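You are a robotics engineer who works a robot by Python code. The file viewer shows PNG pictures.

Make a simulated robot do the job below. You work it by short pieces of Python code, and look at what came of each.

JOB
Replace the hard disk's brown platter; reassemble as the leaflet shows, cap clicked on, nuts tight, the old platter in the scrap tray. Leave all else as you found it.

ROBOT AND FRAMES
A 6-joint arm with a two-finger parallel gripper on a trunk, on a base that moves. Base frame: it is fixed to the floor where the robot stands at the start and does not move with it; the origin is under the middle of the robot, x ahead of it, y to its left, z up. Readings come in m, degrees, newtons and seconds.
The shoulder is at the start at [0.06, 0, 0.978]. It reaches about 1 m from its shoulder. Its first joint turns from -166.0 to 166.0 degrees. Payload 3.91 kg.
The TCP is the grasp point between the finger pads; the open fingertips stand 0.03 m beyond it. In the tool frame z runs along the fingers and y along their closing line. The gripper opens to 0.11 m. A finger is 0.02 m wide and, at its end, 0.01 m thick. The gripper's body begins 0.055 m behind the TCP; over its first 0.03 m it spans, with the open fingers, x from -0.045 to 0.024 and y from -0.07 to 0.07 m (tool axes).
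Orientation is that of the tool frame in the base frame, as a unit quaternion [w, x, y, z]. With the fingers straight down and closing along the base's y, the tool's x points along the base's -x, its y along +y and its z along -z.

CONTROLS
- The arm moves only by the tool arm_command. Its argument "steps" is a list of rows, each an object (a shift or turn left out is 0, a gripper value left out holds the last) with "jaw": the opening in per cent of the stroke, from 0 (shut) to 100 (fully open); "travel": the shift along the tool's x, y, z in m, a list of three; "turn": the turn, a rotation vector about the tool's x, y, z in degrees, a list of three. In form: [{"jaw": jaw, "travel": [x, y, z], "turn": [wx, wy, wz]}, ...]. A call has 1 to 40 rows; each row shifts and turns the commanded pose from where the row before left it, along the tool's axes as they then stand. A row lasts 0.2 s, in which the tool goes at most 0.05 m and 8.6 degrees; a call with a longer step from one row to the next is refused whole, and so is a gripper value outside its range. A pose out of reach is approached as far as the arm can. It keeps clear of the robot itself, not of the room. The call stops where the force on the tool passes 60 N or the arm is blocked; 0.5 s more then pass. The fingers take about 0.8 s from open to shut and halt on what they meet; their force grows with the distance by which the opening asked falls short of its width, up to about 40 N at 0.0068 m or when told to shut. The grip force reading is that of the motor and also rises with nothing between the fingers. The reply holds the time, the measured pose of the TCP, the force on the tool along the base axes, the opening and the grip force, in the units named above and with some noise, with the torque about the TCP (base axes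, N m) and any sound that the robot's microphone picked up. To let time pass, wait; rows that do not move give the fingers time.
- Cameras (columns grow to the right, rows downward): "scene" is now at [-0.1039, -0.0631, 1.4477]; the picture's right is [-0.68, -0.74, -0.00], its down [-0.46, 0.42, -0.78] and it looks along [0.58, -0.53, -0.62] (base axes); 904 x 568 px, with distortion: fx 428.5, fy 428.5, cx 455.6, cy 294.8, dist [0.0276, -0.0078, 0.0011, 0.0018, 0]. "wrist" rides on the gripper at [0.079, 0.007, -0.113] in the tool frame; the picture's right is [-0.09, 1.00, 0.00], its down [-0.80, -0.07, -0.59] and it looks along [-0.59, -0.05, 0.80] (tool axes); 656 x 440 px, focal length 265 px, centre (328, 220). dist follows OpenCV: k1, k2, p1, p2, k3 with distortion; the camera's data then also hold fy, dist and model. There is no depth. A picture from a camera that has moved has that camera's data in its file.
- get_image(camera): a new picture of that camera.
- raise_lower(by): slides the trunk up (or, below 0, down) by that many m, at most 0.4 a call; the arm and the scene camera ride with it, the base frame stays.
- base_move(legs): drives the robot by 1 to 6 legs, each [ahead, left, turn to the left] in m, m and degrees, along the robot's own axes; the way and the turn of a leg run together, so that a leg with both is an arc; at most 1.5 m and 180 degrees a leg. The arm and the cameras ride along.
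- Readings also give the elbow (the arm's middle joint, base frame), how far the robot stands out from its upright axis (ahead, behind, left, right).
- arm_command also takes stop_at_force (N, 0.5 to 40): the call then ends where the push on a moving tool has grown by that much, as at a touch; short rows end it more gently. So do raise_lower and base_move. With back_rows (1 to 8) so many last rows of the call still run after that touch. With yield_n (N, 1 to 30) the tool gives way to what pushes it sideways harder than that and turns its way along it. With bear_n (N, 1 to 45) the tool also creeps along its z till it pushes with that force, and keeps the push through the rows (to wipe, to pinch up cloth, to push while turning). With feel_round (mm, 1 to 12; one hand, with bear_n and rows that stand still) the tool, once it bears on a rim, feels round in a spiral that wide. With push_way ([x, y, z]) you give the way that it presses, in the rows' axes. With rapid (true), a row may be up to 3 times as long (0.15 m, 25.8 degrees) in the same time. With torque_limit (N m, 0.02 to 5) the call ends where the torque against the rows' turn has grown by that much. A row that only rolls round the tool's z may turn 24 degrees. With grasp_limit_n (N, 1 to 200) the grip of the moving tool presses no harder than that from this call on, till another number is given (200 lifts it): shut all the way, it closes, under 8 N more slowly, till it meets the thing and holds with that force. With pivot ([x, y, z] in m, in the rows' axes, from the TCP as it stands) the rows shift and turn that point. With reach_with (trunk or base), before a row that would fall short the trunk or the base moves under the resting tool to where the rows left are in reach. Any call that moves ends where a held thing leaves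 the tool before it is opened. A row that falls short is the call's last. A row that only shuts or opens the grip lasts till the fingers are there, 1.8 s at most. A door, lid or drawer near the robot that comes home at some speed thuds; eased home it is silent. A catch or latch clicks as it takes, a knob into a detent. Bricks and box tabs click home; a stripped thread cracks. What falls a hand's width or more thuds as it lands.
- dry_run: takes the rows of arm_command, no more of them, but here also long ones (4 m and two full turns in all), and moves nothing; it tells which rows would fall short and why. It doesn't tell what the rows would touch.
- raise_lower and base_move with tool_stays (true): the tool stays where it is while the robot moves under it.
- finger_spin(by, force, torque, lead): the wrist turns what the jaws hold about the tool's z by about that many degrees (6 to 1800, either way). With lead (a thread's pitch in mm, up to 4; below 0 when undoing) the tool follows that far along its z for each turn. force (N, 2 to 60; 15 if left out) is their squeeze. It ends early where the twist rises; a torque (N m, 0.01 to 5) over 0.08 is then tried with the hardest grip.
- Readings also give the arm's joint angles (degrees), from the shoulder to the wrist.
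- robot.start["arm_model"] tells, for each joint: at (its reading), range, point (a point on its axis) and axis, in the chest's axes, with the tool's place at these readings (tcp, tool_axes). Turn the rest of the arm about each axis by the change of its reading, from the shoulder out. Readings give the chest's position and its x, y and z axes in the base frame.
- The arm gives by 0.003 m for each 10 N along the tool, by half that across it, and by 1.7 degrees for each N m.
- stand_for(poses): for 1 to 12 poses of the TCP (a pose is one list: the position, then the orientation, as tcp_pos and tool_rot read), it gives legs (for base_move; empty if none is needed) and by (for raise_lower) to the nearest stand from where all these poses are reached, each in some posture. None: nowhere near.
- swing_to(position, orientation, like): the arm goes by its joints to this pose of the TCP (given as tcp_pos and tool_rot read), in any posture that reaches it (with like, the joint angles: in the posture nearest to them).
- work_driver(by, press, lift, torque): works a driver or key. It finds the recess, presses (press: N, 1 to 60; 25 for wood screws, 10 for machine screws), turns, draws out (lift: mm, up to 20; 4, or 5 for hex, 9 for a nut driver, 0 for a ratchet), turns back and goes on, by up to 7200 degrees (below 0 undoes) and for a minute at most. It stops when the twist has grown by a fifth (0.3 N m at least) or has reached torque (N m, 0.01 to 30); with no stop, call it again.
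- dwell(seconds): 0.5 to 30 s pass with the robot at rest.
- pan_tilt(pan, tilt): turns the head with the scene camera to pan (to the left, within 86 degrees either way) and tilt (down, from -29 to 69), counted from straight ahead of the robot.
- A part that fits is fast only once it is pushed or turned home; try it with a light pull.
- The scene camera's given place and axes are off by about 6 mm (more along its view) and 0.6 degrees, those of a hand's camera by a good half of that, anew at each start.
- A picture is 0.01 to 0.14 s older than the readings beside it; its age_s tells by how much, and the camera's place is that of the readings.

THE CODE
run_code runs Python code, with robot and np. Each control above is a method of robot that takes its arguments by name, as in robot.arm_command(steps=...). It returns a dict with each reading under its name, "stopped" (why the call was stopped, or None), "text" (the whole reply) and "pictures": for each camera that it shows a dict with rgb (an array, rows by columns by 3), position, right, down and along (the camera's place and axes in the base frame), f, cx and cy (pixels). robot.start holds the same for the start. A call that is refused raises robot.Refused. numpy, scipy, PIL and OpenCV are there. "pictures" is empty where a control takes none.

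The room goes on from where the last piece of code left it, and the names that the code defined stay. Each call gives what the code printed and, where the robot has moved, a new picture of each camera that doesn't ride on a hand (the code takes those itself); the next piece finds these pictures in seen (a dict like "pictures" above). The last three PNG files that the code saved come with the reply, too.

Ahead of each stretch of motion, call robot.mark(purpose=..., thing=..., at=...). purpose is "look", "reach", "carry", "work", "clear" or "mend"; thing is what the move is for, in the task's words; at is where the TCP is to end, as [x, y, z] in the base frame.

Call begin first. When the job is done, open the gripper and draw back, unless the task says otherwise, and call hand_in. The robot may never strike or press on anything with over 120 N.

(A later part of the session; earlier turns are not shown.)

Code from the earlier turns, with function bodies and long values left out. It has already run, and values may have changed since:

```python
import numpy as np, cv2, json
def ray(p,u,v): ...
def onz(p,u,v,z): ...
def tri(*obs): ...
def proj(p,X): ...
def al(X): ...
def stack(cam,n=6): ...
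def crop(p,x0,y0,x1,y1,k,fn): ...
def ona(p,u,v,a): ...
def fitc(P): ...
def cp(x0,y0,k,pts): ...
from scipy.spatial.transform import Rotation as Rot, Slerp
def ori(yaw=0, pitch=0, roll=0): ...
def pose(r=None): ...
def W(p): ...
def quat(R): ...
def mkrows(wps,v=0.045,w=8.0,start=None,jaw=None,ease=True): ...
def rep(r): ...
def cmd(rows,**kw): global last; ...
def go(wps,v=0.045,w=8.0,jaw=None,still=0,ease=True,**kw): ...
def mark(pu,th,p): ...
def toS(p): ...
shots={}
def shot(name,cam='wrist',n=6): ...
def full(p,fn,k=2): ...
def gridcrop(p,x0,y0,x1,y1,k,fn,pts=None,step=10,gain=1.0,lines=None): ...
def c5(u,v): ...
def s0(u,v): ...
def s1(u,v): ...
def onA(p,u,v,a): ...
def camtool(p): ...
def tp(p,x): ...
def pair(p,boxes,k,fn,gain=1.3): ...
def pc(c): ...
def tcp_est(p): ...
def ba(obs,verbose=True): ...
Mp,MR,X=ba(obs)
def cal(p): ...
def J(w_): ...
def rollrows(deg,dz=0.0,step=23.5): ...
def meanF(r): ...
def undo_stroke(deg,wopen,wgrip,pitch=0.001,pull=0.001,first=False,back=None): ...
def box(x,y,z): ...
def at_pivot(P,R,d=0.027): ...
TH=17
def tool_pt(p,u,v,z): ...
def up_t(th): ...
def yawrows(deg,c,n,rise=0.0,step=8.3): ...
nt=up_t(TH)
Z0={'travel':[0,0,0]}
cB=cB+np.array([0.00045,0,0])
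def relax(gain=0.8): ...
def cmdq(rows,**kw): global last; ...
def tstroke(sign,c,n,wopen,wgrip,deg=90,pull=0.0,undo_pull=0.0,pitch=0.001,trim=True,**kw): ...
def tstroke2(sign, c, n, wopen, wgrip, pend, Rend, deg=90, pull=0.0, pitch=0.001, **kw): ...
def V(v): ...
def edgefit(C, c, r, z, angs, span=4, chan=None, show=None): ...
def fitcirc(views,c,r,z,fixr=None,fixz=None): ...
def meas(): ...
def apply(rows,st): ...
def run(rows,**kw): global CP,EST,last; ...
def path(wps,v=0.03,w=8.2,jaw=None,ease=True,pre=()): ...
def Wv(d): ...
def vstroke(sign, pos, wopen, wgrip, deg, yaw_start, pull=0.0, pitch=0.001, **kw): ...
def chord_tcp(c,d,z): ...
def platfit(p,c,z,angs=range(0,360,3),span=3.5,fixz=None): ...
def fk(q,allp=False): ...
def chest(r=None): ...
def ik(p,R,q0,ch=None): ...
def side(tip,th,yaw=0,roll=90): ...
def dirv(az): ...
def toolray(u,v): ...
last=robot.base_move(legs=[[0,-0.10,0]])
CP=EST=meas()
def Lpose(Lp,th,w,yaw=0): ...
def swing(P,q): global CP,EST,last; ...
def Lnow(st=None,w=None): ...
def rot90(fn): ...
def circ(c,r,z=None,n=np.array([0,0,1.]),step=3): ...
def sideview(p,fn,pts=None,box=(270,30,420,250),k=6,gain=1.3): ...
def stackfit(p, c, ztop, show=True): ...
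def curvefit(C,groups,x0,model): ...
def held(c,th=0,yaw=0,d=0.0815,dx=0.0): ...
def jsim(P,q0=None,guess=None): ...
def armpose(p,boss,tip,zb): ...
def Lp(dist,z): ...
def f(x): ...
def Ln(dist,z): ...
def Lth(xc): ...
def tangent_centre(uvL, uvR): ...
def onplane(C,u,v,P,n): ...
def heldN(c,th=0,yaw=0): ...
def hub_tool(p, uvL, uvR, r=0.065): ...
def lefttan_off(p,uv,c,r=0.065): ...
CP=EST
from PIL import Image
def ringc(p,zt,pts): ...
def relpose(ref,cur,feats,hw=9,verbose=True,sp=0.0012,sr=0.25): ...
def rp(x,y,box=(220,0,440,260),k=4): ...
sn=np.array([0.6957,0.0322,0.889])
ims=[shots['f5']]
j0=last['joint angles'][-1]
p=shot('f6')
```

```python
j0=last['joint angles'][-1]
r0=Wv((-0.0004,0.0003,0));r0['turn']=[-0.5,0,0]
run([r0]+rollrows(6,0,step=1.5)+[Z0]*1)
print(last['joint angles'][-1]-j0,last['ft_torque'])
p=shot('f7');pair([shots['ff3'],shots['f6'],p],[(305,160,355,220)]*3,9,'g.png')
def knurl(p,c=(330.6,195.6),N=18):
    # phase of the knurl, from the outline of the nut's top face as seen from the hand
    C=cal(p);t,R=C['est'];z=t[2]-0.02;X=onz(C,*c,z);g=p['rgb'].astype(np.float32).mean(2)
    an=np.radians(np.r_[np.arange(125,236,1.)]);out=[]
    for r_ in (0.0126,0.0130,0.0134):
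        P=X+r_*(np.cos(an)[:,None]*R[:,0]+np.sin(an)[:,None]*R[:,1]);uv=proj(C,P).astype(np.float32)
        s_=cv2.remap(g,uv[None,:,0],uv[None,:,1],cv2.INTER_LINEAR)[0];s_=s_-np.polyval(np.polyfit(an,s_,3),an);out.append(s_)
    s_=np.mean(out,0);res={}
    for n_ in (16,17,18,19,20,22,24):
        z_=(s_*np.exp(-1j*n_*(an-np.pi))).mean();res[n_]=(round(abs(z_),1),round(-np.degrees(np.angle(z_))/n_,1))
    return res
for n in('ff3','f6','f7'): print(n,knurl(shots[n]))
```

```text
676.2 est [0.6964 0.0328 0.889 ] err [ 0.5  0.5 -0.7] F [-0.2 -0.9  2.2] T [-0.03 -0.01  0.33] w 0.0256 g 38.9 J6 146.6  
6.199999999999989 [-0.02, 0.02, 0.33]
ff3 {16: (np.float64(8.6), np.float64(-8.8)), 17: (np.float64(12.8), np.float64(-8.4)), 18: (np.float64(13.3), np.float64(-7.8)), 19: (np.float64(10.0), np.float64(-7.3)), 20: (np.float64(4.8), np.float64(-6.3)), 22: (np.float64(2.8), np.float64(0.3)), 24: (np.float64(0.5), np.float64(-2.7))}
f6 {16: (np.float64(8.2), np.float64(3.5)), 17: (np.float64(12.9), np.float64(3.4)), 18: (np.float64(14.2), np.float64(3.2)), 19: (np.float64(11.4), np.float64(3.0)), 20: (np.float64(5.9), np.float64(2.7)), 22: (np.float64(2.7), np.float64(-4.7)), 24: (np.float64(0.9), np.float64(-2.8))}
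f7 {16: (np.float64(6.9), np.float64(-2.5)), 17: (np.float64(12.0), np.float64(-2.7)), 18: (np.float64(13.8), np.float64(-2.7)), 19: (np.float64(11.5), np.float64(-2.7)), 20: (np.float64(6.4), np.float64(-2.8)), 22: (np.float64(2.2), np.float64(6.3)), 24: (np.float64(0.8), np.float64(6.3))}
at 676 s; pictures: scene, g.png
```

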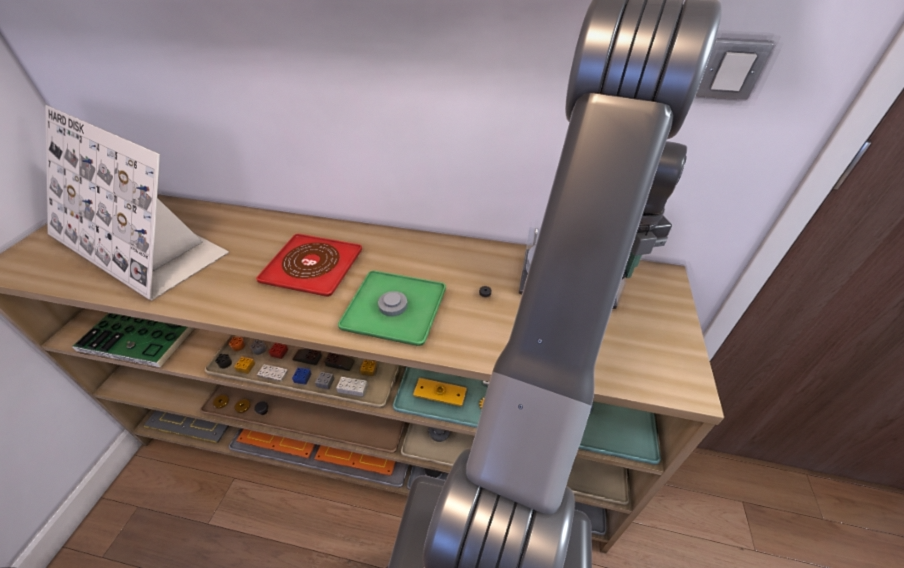

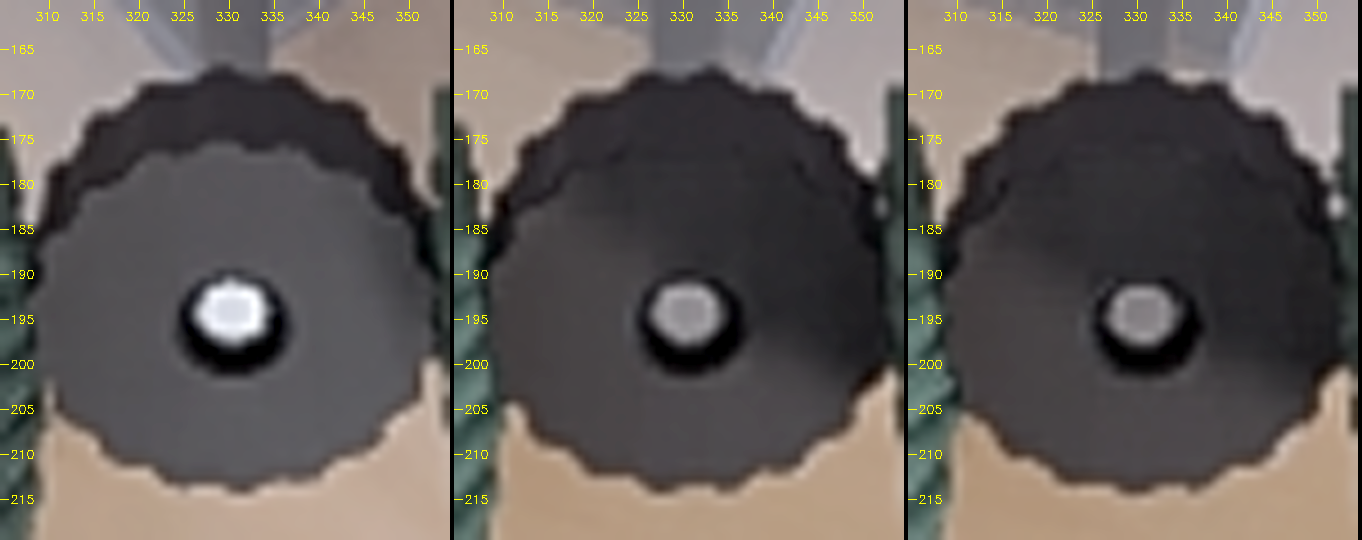

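```python
print(cB,nt,TH)
mark('clear','front cover nut',(0.696,0.033,0.91))
run([{'jaw':J(0.036)},Z0,Wv((0,0,0.008)),Wv((0,0,0.014))])
p=shot('f8')
R17=ori(-10,17)
nutB=cal(shots['n2'])['est'][0]+cal(shots['n2'])['est'][1]@cB;print(nutB)
g2_=nutB-R17@cB
mark('reach','rear cover nut',g2_)
y0=np.degrees(np.arctan2(-CP[1][1,0],-CP[1][0,0]))
rows=path([(np.array([0.685,0.055,0.925]),ori(y0+22,1)),(np.array([0.66,0.17,0.92]),ori(-80,8)),(np.array([0.655,0.27,0.89]),ori(-35,14)),(g2_+[0,0,0.024],R17)],v=0.04,w=8.3)
print(len(rows));run(rows)
p=shot('h1');pair([shots['n2'],shots['h1']],[(290,130,380,240)]*2,7,'g.png')
pair([shots[n] for n in('r2','r3','r4','r6','r8','r9')],[(305,160,355,220)]*6,5,'sv.png')
Image.fromarray(np.vstack([shots['r8']['rgb'][:290],shots['r9']['rgb'][:290]]).astype(np.uint8)).resize((1312,1160),Image.LANCZOS).save('w.png')
```

```text
[-0.0016  0.      0.0246] [-0.2924  0.     -0.9563] 17
677.9 est [0.696  0.0333 0.9099] err [-0.1  0.7 -1. ] F [ 0.4 -0.2  0.3] T [-0.01  0.   -0.01] w 0.0356 g 0.1 J6 147.3  
[0.6695 0.2889 0.7921]
20
682.5 est [0.6611 0.292  0.839 ] err [ 0.1  1.5 -0.1] F [0.1 0.6 0.1] T [0.   0.02 0.02] w 0.0356 g 0.1 J6 46.4
at 682 s; pictures: scene, g.png, sv.png, w.png
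```

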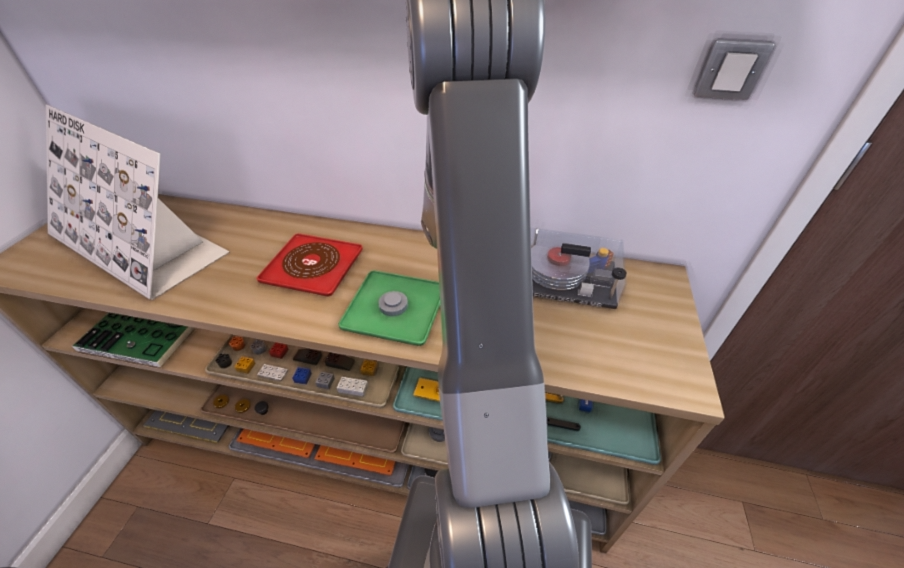

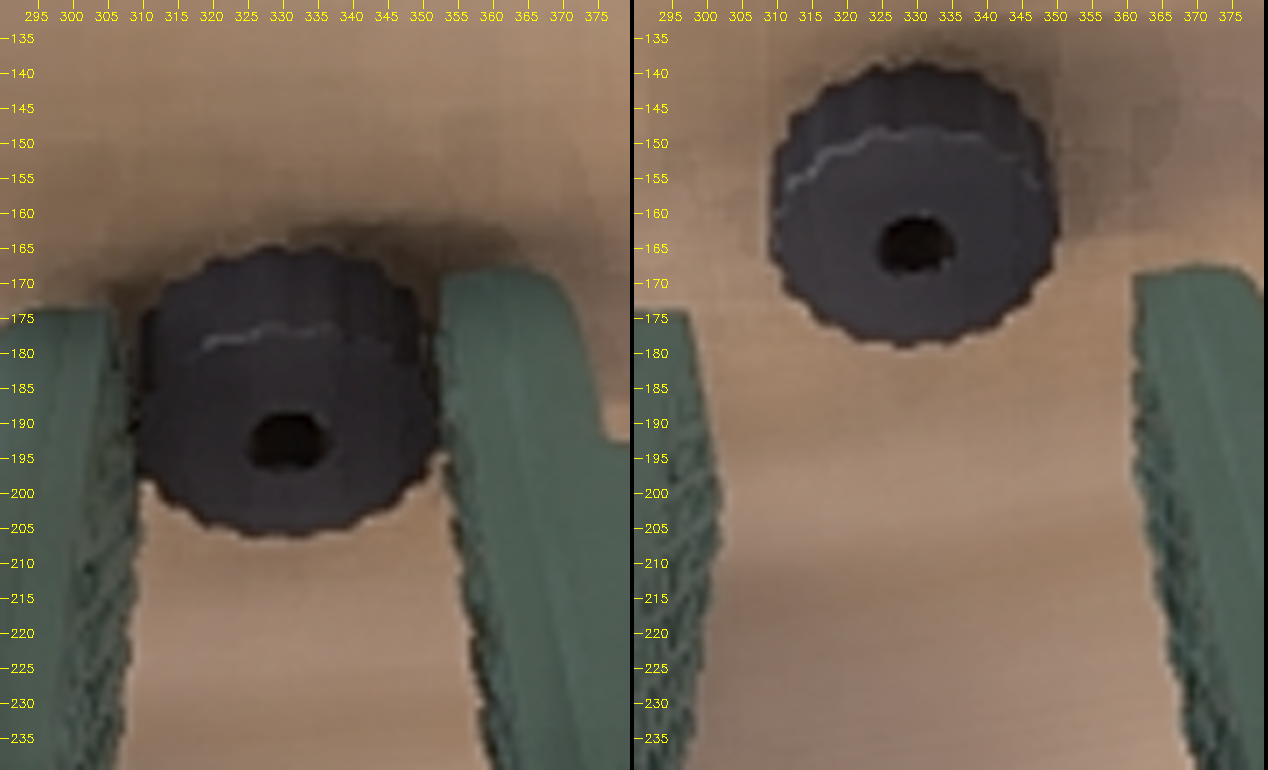

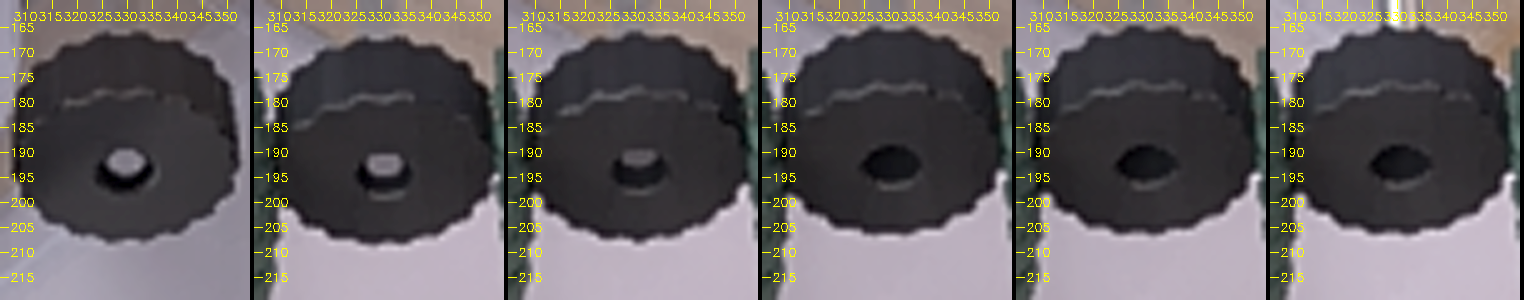

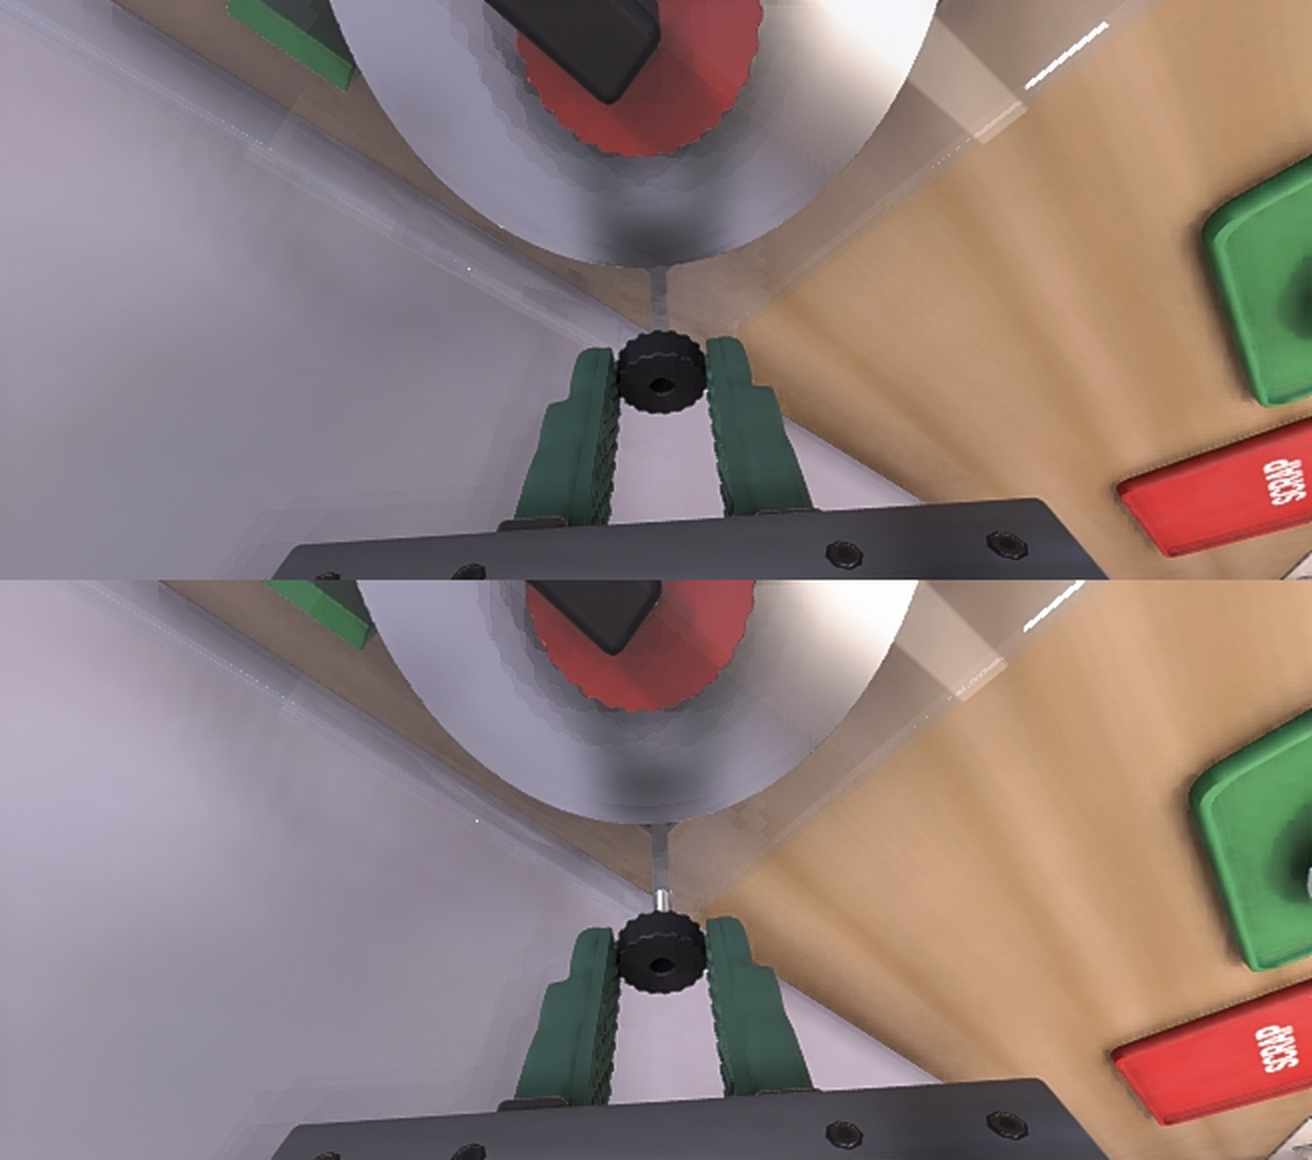

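```python
A_=onz(cal(shots['n2']),330.8,192.5,0.7915);B_=onz(cal(shots['h1']),329.8,164.5,0.7915);print(A_,B_,tool_pt(shots['n2'],330.8,192.5,0.7915))
ct=tool_pt(shots['n2'],330.8,192.5,0.7915)
want=B_-R17@ct;d=want-EST[0];print(want,d)
g=0.5*(want+(CP[0]+d));g[2]=0.8150
run(path([(g,R17)],v=0.015)+[{'jaw':J(0.0225)},Z0])
p=shot('h2')
R45=ori(45,17);sb=np.array([0.8054,0.1964,0.8957])
if 0.024<last['gripper_width']<0.028:
    mark('carry','rear cover nut onto its stud',sb)
    run(path([(g+[0,0,0.03],ori(-4,17)),(np.array([0.675,0.28,0.905]),ori(8,17)),(np.array([0.76,0.225,0.922]),ori(32,17)),(sb+[-0.002,0.001,0.024],ori(43,17)),(sb+[0,0,0.0115],R45)],v=0.035))
    p=shot('h3');pair([shots['r9'],shots['h2'],shots['h3']],[(305,140,355,220)]*3,8,'g.png');full(p,'w.png')
    FR=[(182,33,0.826,0.006),(306,36,0.865,0.01),(330,150,0.858,0.004),(330,123,0.83,0.02),(596,108,0.79,0.003),(556,236,0.79,0.003),(582,270,0.79,0.003),(622,190,0.79,0.003),(635,235,0.79,0.003),(320,121,0.836,0.002),(250,92,0.836,0.002),(420,60,0.836,0.002),(512,26,0.80,0.02)]
    t2,R2=relpose(shots['r9'],shots['h3'],FR,hw=8)
    t2,R2=relpose(shots['r9'],shots['r8'],FR,hw=8)
```

```text
[0.67   0.2891 0.7915] [0.6695 0.2907 0.7915] [-0.0019  0.0002  0.0253]
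[0.6604 0.2921 0.8152] [-0.0006  0.0002 -0.0239]
684.7 est [0.661  0.2923 0.8149] err [ 0.6  0.7 -0.1] F [-0.2 -0.  -0.4] T [ 0.01 -0.    0.03] w 0.026 g 19.6 J6 50.3  
687.6 est [0.8048 0.196  0.906 ] err [-0.6 -0.4 -1.2] F [ 0.3 -0.7 -0.1] T [-0.   -0.01 -0.02] w 0.026 g 19.8 J6 -50.3  
n 11 res [0.3 1.7 0.1 0.2 1.7 0.2 0.4 3.  0.8 2.8 0.1] dz [ -1.3   0.4   0.4 -12.   -0.4   0.1   0.1  -0.    0.2   0.    8.9]
true [0.8051 0.1955 0.9065] corr mm [ 0.3  -0.44  0.53] sd [0.29 0.13 0.25] rot [0.14 0.08 0.1 ]
to ref mm [0.14 0.79 1.87] rot to ref [-0.06 -0.19 -0.15]
n 9 res [1.  0.1 0.5 0.1 0.2 0.3 0.1 3.3 5.9] dz [ 7.  20.3 -0.1 -0.4  0.1  1.1 -0.4 -0.6 -0.4]
true [0.8049 0.1966 0.8965] corr mm [-0.65  0.01  0.86] sd [0.33 0.25 0.53] rot [0.04 0.08 0.06]
to ref mm [ 0.3  -0.31 11.85] rot to ref [-0.04 -0.26 -0.1 ]
at 688 s; pictures: scene, g.png, w.png
```

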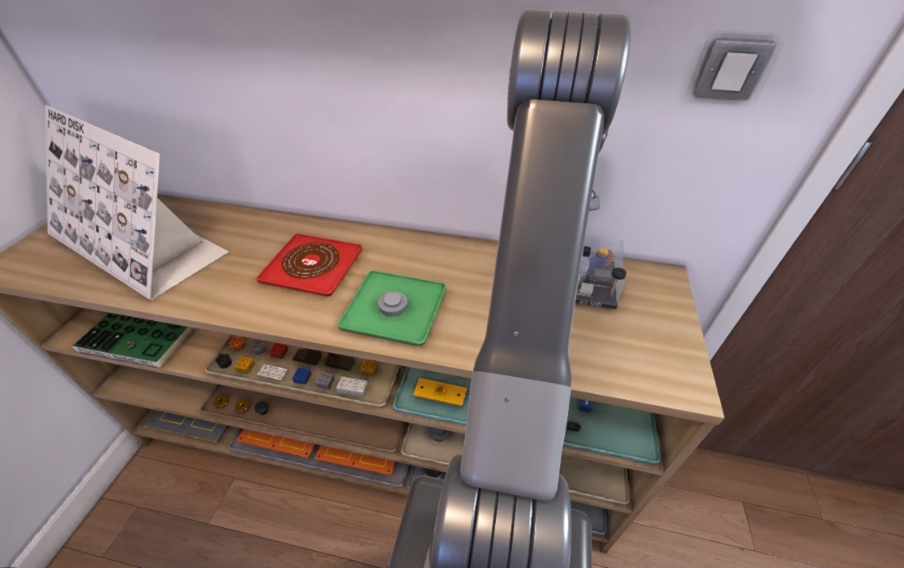

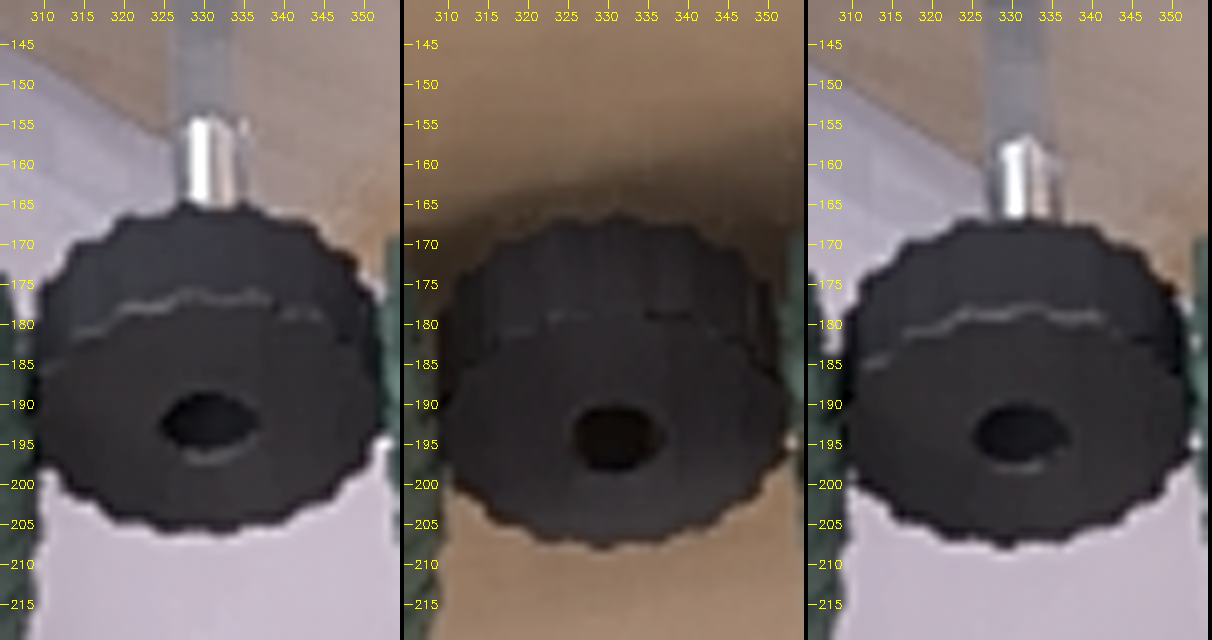

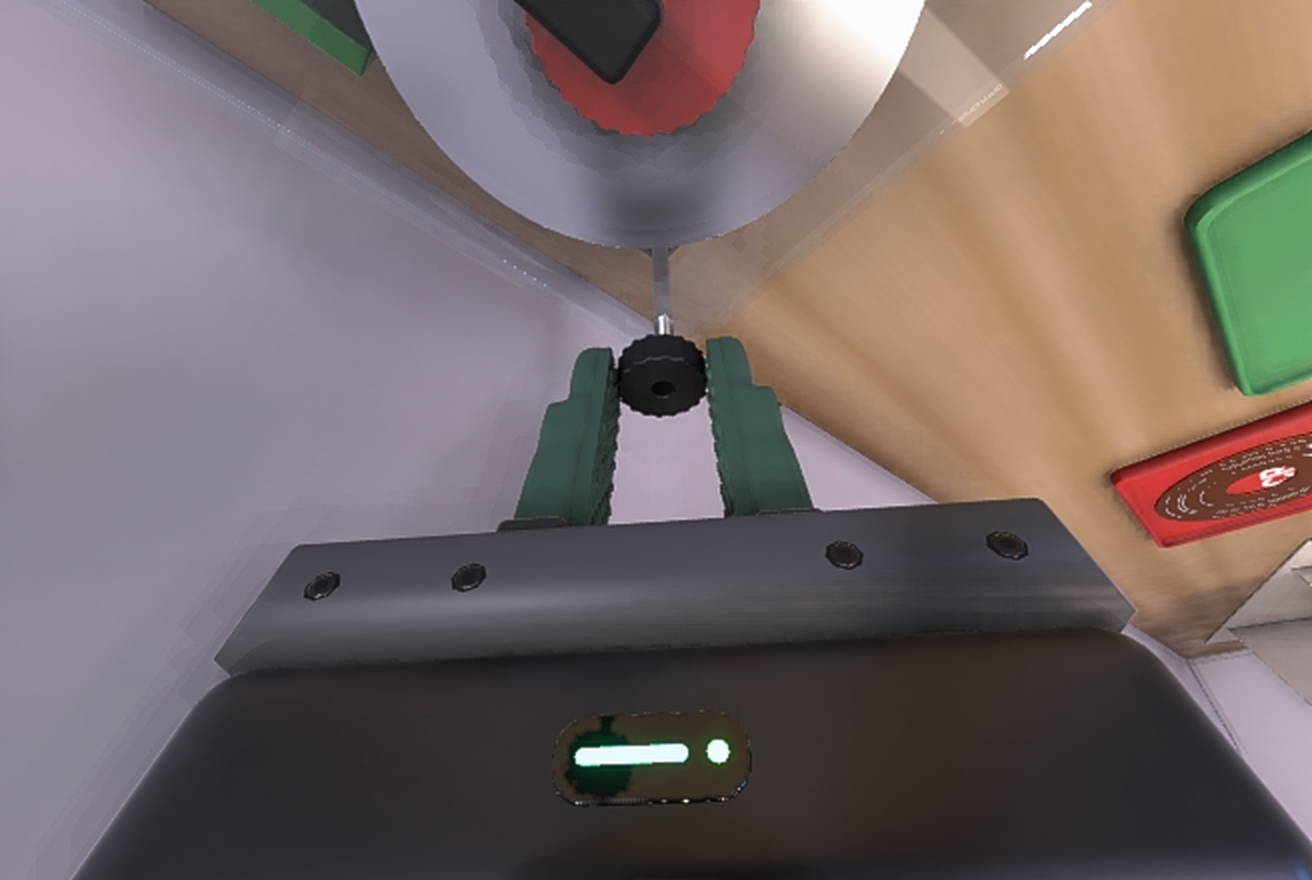

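```python
rows=[Wv((-0.0007,0.0005,-0.002))]+[Wv((0,0,-0.0012))]*10
run(rows,stop_at_force=3,yield_n=1.5)
p=shot('h4');pair([shots['r8'],shots['r4'],shots['h4']],[(305,140,355,220)]*3,8,'g.png')
FR8=[(175,42,0.826,0.006),(330,140,0.83,0.02),(602,115,0.79,0.003),(558,243,0.79,0.003),(585,277,0.79,0.003),(629,201,0.79,0.003),(320,132,0.836,0.002),(250,113,0.836,0.002),(420,88,0.836,0.002),(305,50,0.865,0.01)]
t2,R2=relpose(shots['r8'],shots['h4'],FR8,hw=8)
```

```text
689.9 est [0.8033 0.1959 0.8961] err [-1.  -0.9  3.7] F [-1.1  0.5 -1.6] T [-0.   -0.01 -0.03] w 0.026 g 19.3 J6 -50.6 stopped in row 10: the force on the tool changed by as much as was asked; the commanded pose now lies on the row's line, as far along as the tool got ["stopped in row 10: the force on the tool changed by as much as was asked; the commanded pose now lies on the row's line, as far along as the tool got"]
n 9 res [0.4 0.8 0.4 1.  0.9 2.  1.  0.5 0.3] dz [ -0.1 -14.8   0.4  -0.3  -0.2   0.5  -0.2  -0.1  15.5]
true [0.8036 0.1964 0.8967] corr mm [0.26 0.44 0.57] sd [0.31 0.1  0.36] rot [ 0.   -0.01  0.12]
to ref mm [ 2.    0.23 -0.98] rot to ref [ 0.1   0.08 -0.08]
at 690 s; pictures: scene, g.png
```

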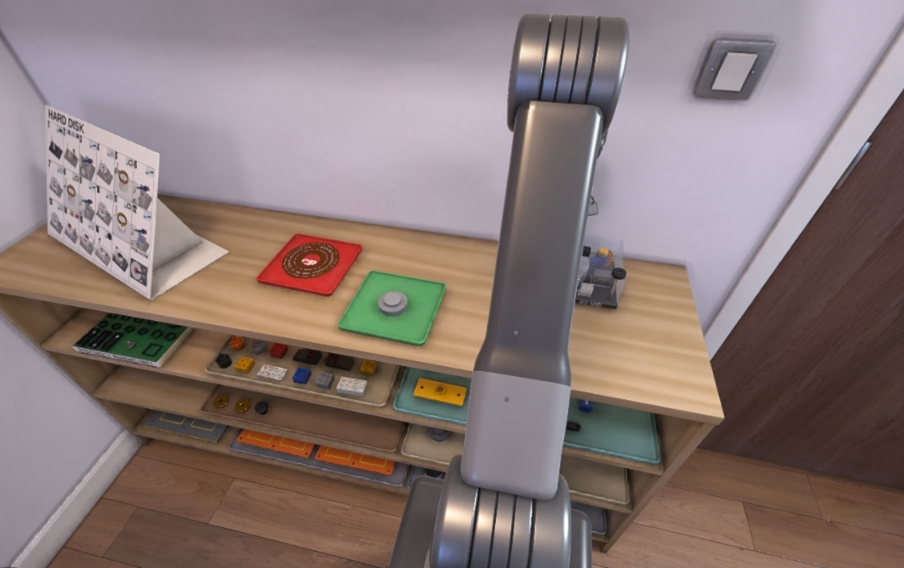

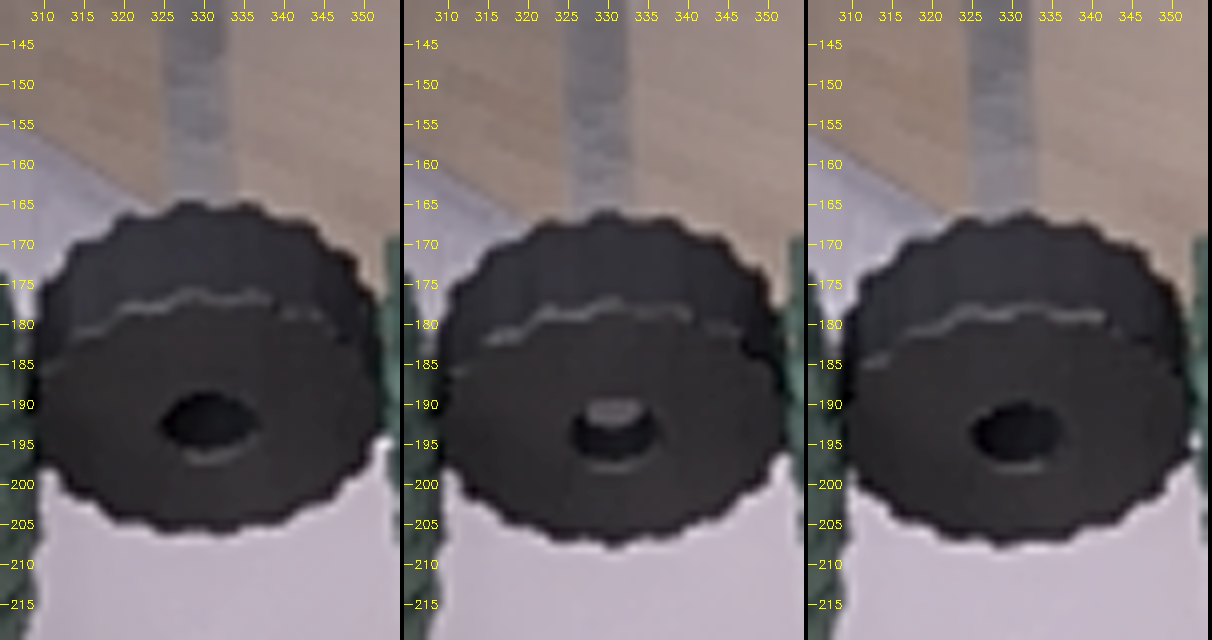

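```python
cN=tool_pt(p,330.8,193.9,EST[0][2]-0.0234);cN[1]=0.0001;NB=EST[0]+EST[1]@cN;print(cN,NB,CP[0])
mark('work','rear cover nut, screw on',(0.805,0.2075,0.890))
run([Wv((-0.0001,0.0001,-0.0014))]+yawrows(-90,cN,nt,-0.00025)+[Z0]*3)
p=shot('h5');print(EST[0]+EST[1]@cN)
pair([shots['r2'],shots['h4'],shots['h5']],[(305,140,355,220)]*3,8,'g.png')
```

```text
[-0.0029  0.0001  0.0254] [0.8105 0.2032 0.8727] [0.8035 0.1958 0.8965]
693.0 est [0.8041 0.2087 0.8952] err [ 1.  -0.5  0.2] F [-0.6 -7.2  1. ] T [-0.26  0.05  0.  ] w 0.026 g 19.3 J6 65.1  
[0.8114 0.2014 0.8718]
at 693 s; pictures: scene, g.png
```

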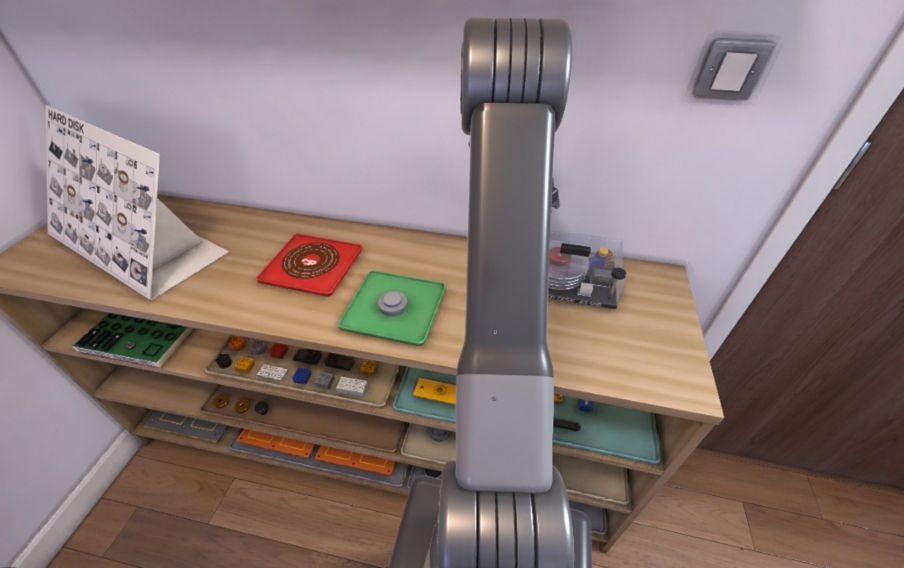

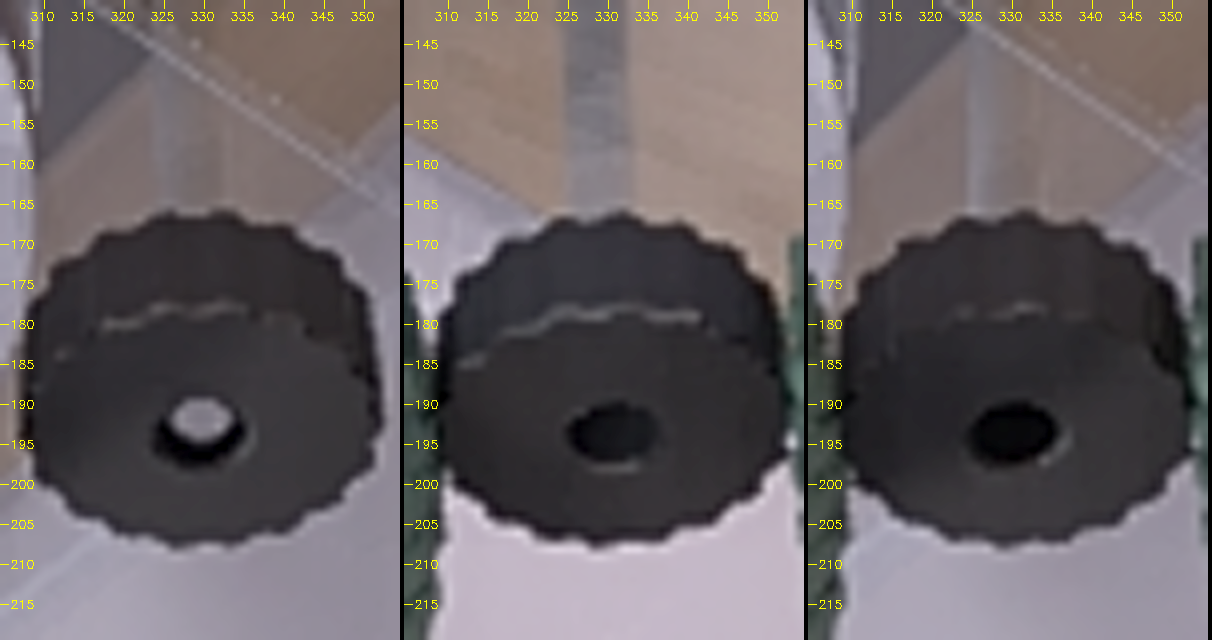

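```python
cP=np.array([-0.0018,0.0001,0.0249]);NB=np.array([0.8102,0.2022]);nst=1
def rstroke(ztop,push=0.0006,wg=0.0222,**kw):
    global NB,nst
    Rend=ori(-45,17);pend=np.array([NB[0],NB[1],ztop])-Rend@cP;p_,R_=CP
    fix={'travel':[float(x) for x in R_.T@(pend-p_)],'turn':[float(x) for x in Rot.from_matrix(R_.T@Rend).as_rotvec(degrees=True)]}
    back=yawrows(90,cP,nt)
    fw=yawrows(-90,cP,nt,-0.00025)
    fw[0]['travel']=[float(x) for x in np.array(fw[0]['travel'])-nt*push]
    r=run([{'jaw':J(0.033)},fix]+back+[{'jaw':J(wg)}]+fw+[Z0]*2,**kw);nst+=1
    f=meanF(r);NB=NB+0.5*((EST[0]+EST[1]@cP)[:2]+f[:2]*0.00003-NB)*0.5
    return r
ims=[shots['h5']]
for i in range(4):
    r=rstroke(0.8722-0.00025*nst,push=0.001,torque_limit=0.16)
    ims.append(shot('hh%d'%nst));print('   nut',(EST[0]+EST[1]@cP),NB)
    if r['stopped']: break
pair(ims+[shots['r2']],[(318,160,343,215)]*(len(ims)+1),9,'g.png',gain=1.8)
```

```text
700.5 est [0.8037 0.2092 0.8948] err [-0.2  1.2  0.6] F [ 0.7 -3.1  1.1] T [-0.01  0.    0.  ] w 0.0262 g 23.2 J6 64.4  
   nut [0.8101 0.2029 0.8715] [0.8102 0.2024]
706.9 est [0.8042 0.2092 0.8951] err [0.4 0.9 1.1] F [ 0.4 -2.6  1.4] T [-0.18  0.04 -0.04] w 0.0263 g 19.8 J6 64.5  
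   nut [0.8106 0.2029 0.8718] [0.8103 0.2025]
713.6 est [0.8038 0.2091 0.8959] err [0.4 0.8 1.9] F [-2.4 -2.9  1.6] T [-0.12  0.17 -0.01] w 0.0257 g 23.5 J6 65.1  
   nut [0.8102 0.2028 0.8726] [0.8103 0.2025]
720.6 est [0.8039 0.2091 0.8959] err [-0.   0.6  2.2] F [ 0.8 -2.3  2.1] T [-0.04 -0.08 -0.01] w 0.0257 g 23.2 J6 64.6  
   nut [0.8104 0.2028 0.8727] [0.8103 0.2026]
at 721 s; pictures: scene, g.png
```

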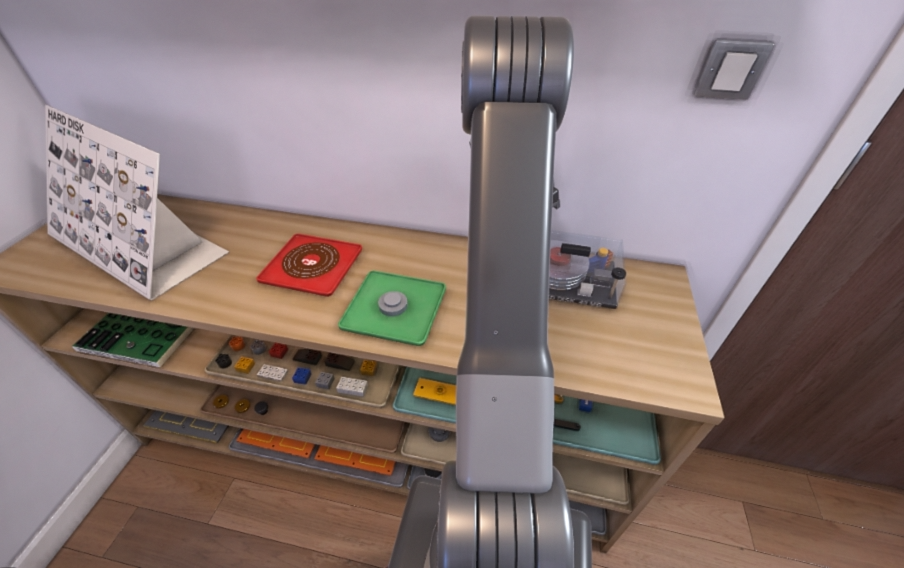

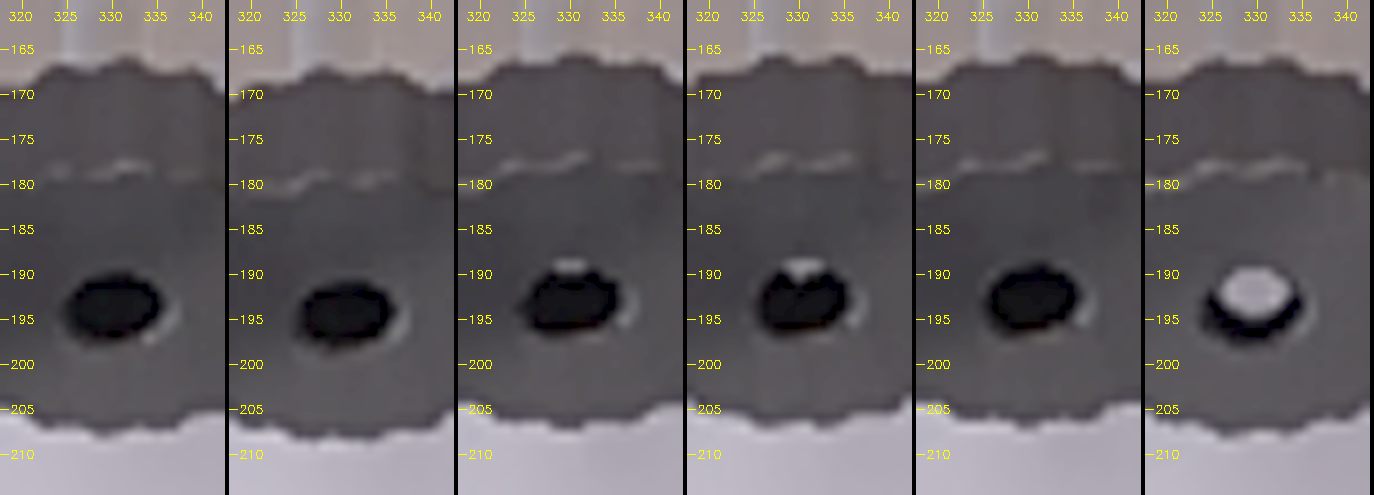

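```python
Image.fromarray(np.vstack([shots['r2']['rgb'][:290],shots['hh5']['rgb'][:290]]).astype(np.uint8)).resize((1312,1160),Image.LANCZOS).save('w.png')
```

```text
at 721 s; pictures: w.png
```

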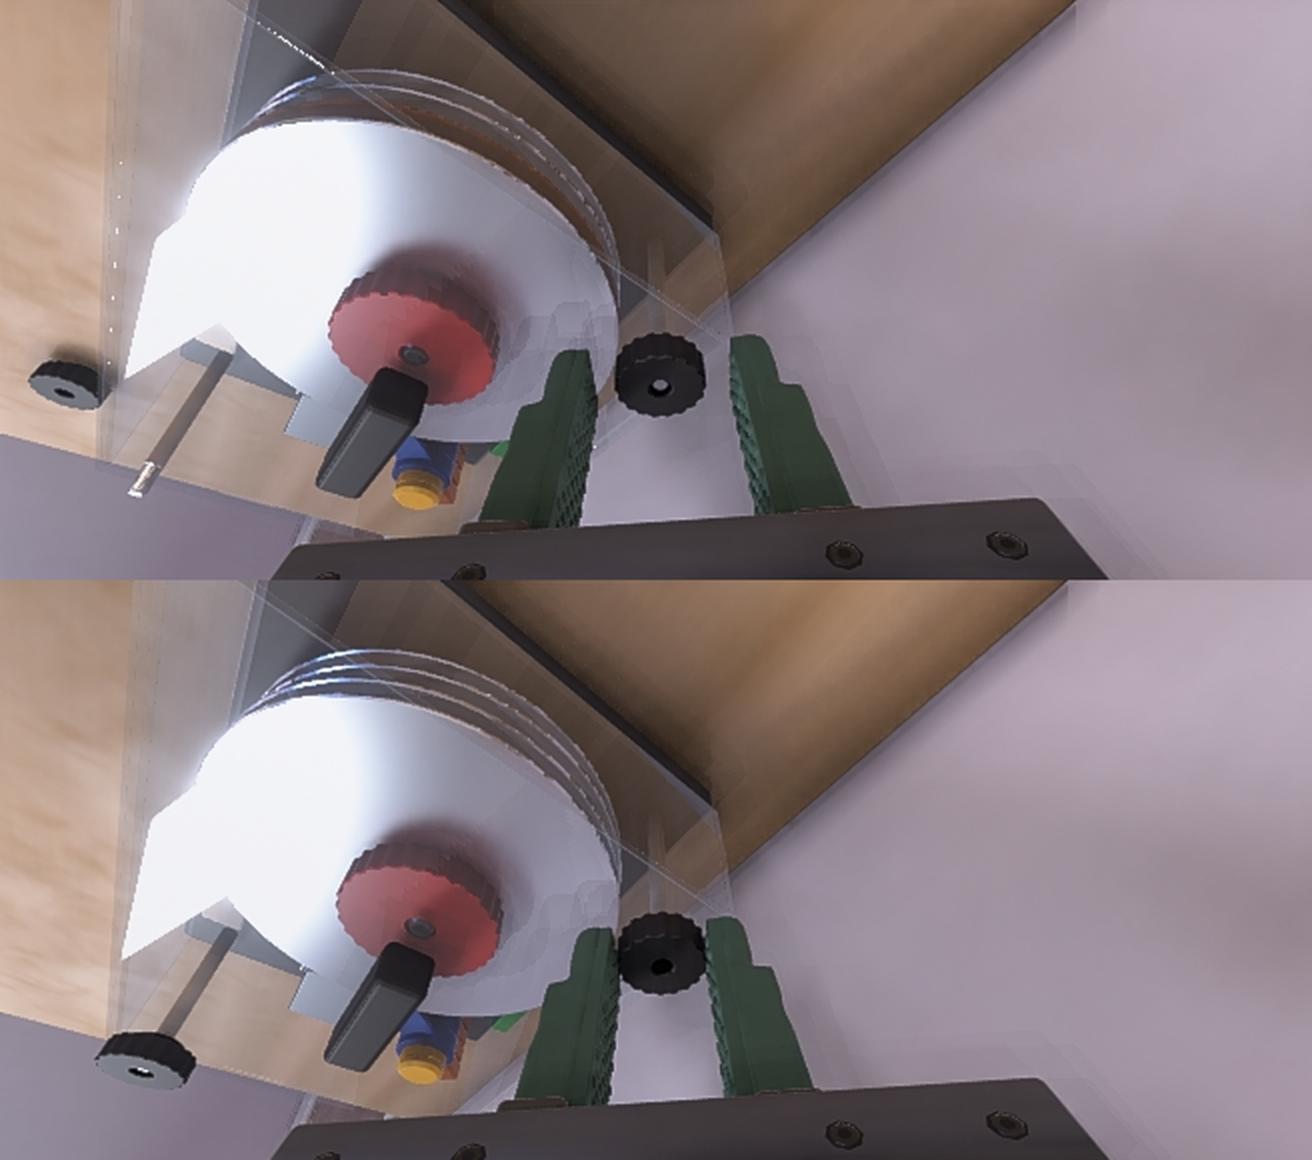

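```python
FB=[(207,177,0.849,0.002),(209,246,0.848,0.002),(160,243,0.874,0.002),(179,247,0.874,0.002),(192,185,0.865,0.006),(212,192,0.865,0.006),(144,216,0.826,0.004),(111,176,0.80,0.006),(356,113,0.785,0.005),(328,124,0.80,0.02),(305,128,0.85,0.02),(167,39,0.82,0.02),(366,147,0.78,0.003),(166,166,0.848,0.003),(247,190,0.848,0.003)]
def nutpix(p,ref=shots['r2'],c=(329.6,193.0)):
    # outline of the nut (dark on light), as the middle of its upper and lower edge and of its sides
    g=p['rgb'].astype(np.float32).mean(2);out=[]
    col=g[150:222,321:340].mean(1);lo=col[20:50].min();
    def cross(a,b,bg):
        th=(np.median(col[20:26])+bg)/2 if a<b else (np.median(col[50:54])+bg)/2
        rng=range(a,b,1 if a<b else -1)
        for i in rng:
            j=i+(1 if a<b else -1)
            if col[i]>=th>col[j]: return 150+i+(j-i)*(col[i]-th)/(col[i]-col[j])
    return cross(5,30,col[8:12].mean()),cross(68,45,col[62:66].mean())
def nuth(n,verbose=False):
    p=shots[n];t2,R2=relpose(shots['r2'],p,FB,hw=8,verbose=verbose) if n!='r2' else cal(p)['est']
    q=dict(cal(p));Rc=R2@MR;q.update(position=t2+R2@Mp,right=Rc[:,0],down=Rc[:,1],along=Rc[:,2])
    a_,b_=nutpix(p);a0,b0=nutpix(shots['r2']);v=193.0+((a_-a0)+(b_-b0))/2
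    X0=onz(cal(shots['r2']),329.6,193.0,0.868);zs=np.linspace(0.864,0.878,141)
    vv=proj(q,np.c_[np.full(141,X0[0]),np.full(141,X0[1]),zs])[:,1]
    return round((np.interp(v,vv,zs)-0.868)*1000,2),t2.round(4),round(a_,1),round(b_,1)
print(nuth('hh5',True))
for n in ('r2','h5','hh2','hh3','hh4','hh5'): print(n,nuth(n))
```

```text
n 13 res [0.9 0.1 0.4 0.3 0.2 0.2 0.7 0.4 0.4 0.9 0.6 2.6 0.8] dz [-0.1  0.1  0.3  0.3 -0.  -1.2 -2.3  2.7  0.1 -8.7  0.   0.1 -0.6]
true [0.8052 0.2072 0.8952] corr mm [ 1.35 -1.92 -0.72] sd [0.2  0.32 0.27] rot [-0.03 -0.   -0.04]
to ref mm [ 1.68 -0.61 -4.3 ] rot to ref [-0.19  0.38 -0.08]
(np.float64(2.41), array([0.8052, 0.2072, 0.8952]), np.float32(166.3), np.float32(206.3))
r2 (np.float64(0.0), array([0.8069, 0.2066, 0.8909]), np.float32(166.8), np.float32(207.3))
h5 (np.float64(3.08), array([0.8056, 0.2073, 0.895 ]), np.float32(166.9), np.float32(207.3))
hh2 (np.float64(2.95), array([0.8054, 0.2071, 0.8944]), np.float32(167.9), np.float32(208.0))
hh3 (np.float64(2.6), array([0.8055, 0.2071, 0.8952]), np.float32(166.4), np.float32(206.5))
hh4 (np.float64(2.39), array([0.8052, 0.2075, 0.8954]), np.float32(166.4), np.float32(206.4))
hh5 (np.float64(2.41), array([0.8052, 0.2072, 0.8952]), np.float32(166.3), np.float32(206.3))
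at 721 s; pictures: none, as the robot has not moved
```

```python
h=0.0023
for i in range(6):
    CP=(np.array([CP[0][0],CP[0][1],0.3*CP[0][2]+0.7*EST[0][2]]),CP[1])
    r=rstroke(0.8685+h,push=0.0004,torque_limit=0.16);h-=0.00025
    shot('hh%d'%nst);print('   ',nst,nuth('hh%d'%nst),NB)
    if r['stopped']: break
pair([shots['hh%d'%k] for k in range(max(6,nst-4),nst+1)]+[shots['r2']],[(318,160,343,215)]*6,9,'g.png',gain=1.8)
```

```text
727.6 est [0.8048 0.2078 0.8941] err [ 1.3 -0.9  0.6] F [-2.8 -0.9  0. ] T [-0.04  0.18 -0.01] w 0.0257 g 20.2 J6 64.3  
    6 (np.float64(2.05), array([0.8051, 0.2073, 0.8929]), np.float32(169.1), np.float32(209.3)) [0.8105 0.2023]
734.2 est [0.8044 0.208  0.8948] err [ 0.6 -0.2  1.1] F [-1.3 -3.   1.9] T [-0.2   0.09 -0.03] w 0.0262 g 19.6 J6 64.8  
    7 (np.float64(1.74), array([0.8055, 0.207 , 0.8941]), np.float32(166.4), np.float32(206.6)) [0.8106 0.2022]
741.0 est [0.8031 0.2081 0.8932] err [-1.1 -0.3  0.3] F [ 0.2 -0.5  0. ] T [ 0.01 -0.05 -0.05] w 0.0261 g 23.2 J6 64.6  
    8 (np.float64(1.47), array([0.8052, 0.2072, 0.8932]), np.float32(167.7), np.float32(207.8)) [0.8103 0.2021]
748.0 est [0.8041 0.2089 0.8936] err [0.2 0.5 0.9] F [-0.6 -0.6 -0.2] T [ 0.03  0.03 -0.02] w 0.0261 g 19.0 J6 64.4  
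    9 (np.float64(1.23), array([0.8056, 0.207 , 0.8934]), np.float32(166.6), np.float32(207.0)) [0.8104 0.2022]
754.9 est [0.804  0.2085 0.8949] err [0.6 0.2 2. ] F [-2.8 -1.2  1.6] T [-0.03  0.15 -0.02] w 0.0261 g 19.5 J6 64.9  
    10 (np.float64(1.11), array([0.8052, 0.2074, 0.8939]), np.float32(166.6), np.float32(206.4)) [0.8104 0.2022]
761.6 est [0.8031 0.2091 0.8921] err [-0.2  0.8 -0.3] F [-4.  -0.9  0.3] T [ 0.07 -0.02  0.  ] w 0.0261 g 19.7 J6 64.3  
    11 (np.float64(0.63), array([0.805 , 0.2075, 0.8921]), np.float32(168.6), np.float32(208.6)) [0.8101 0.2023]
at 762 s; pictures: scene, g.png
```

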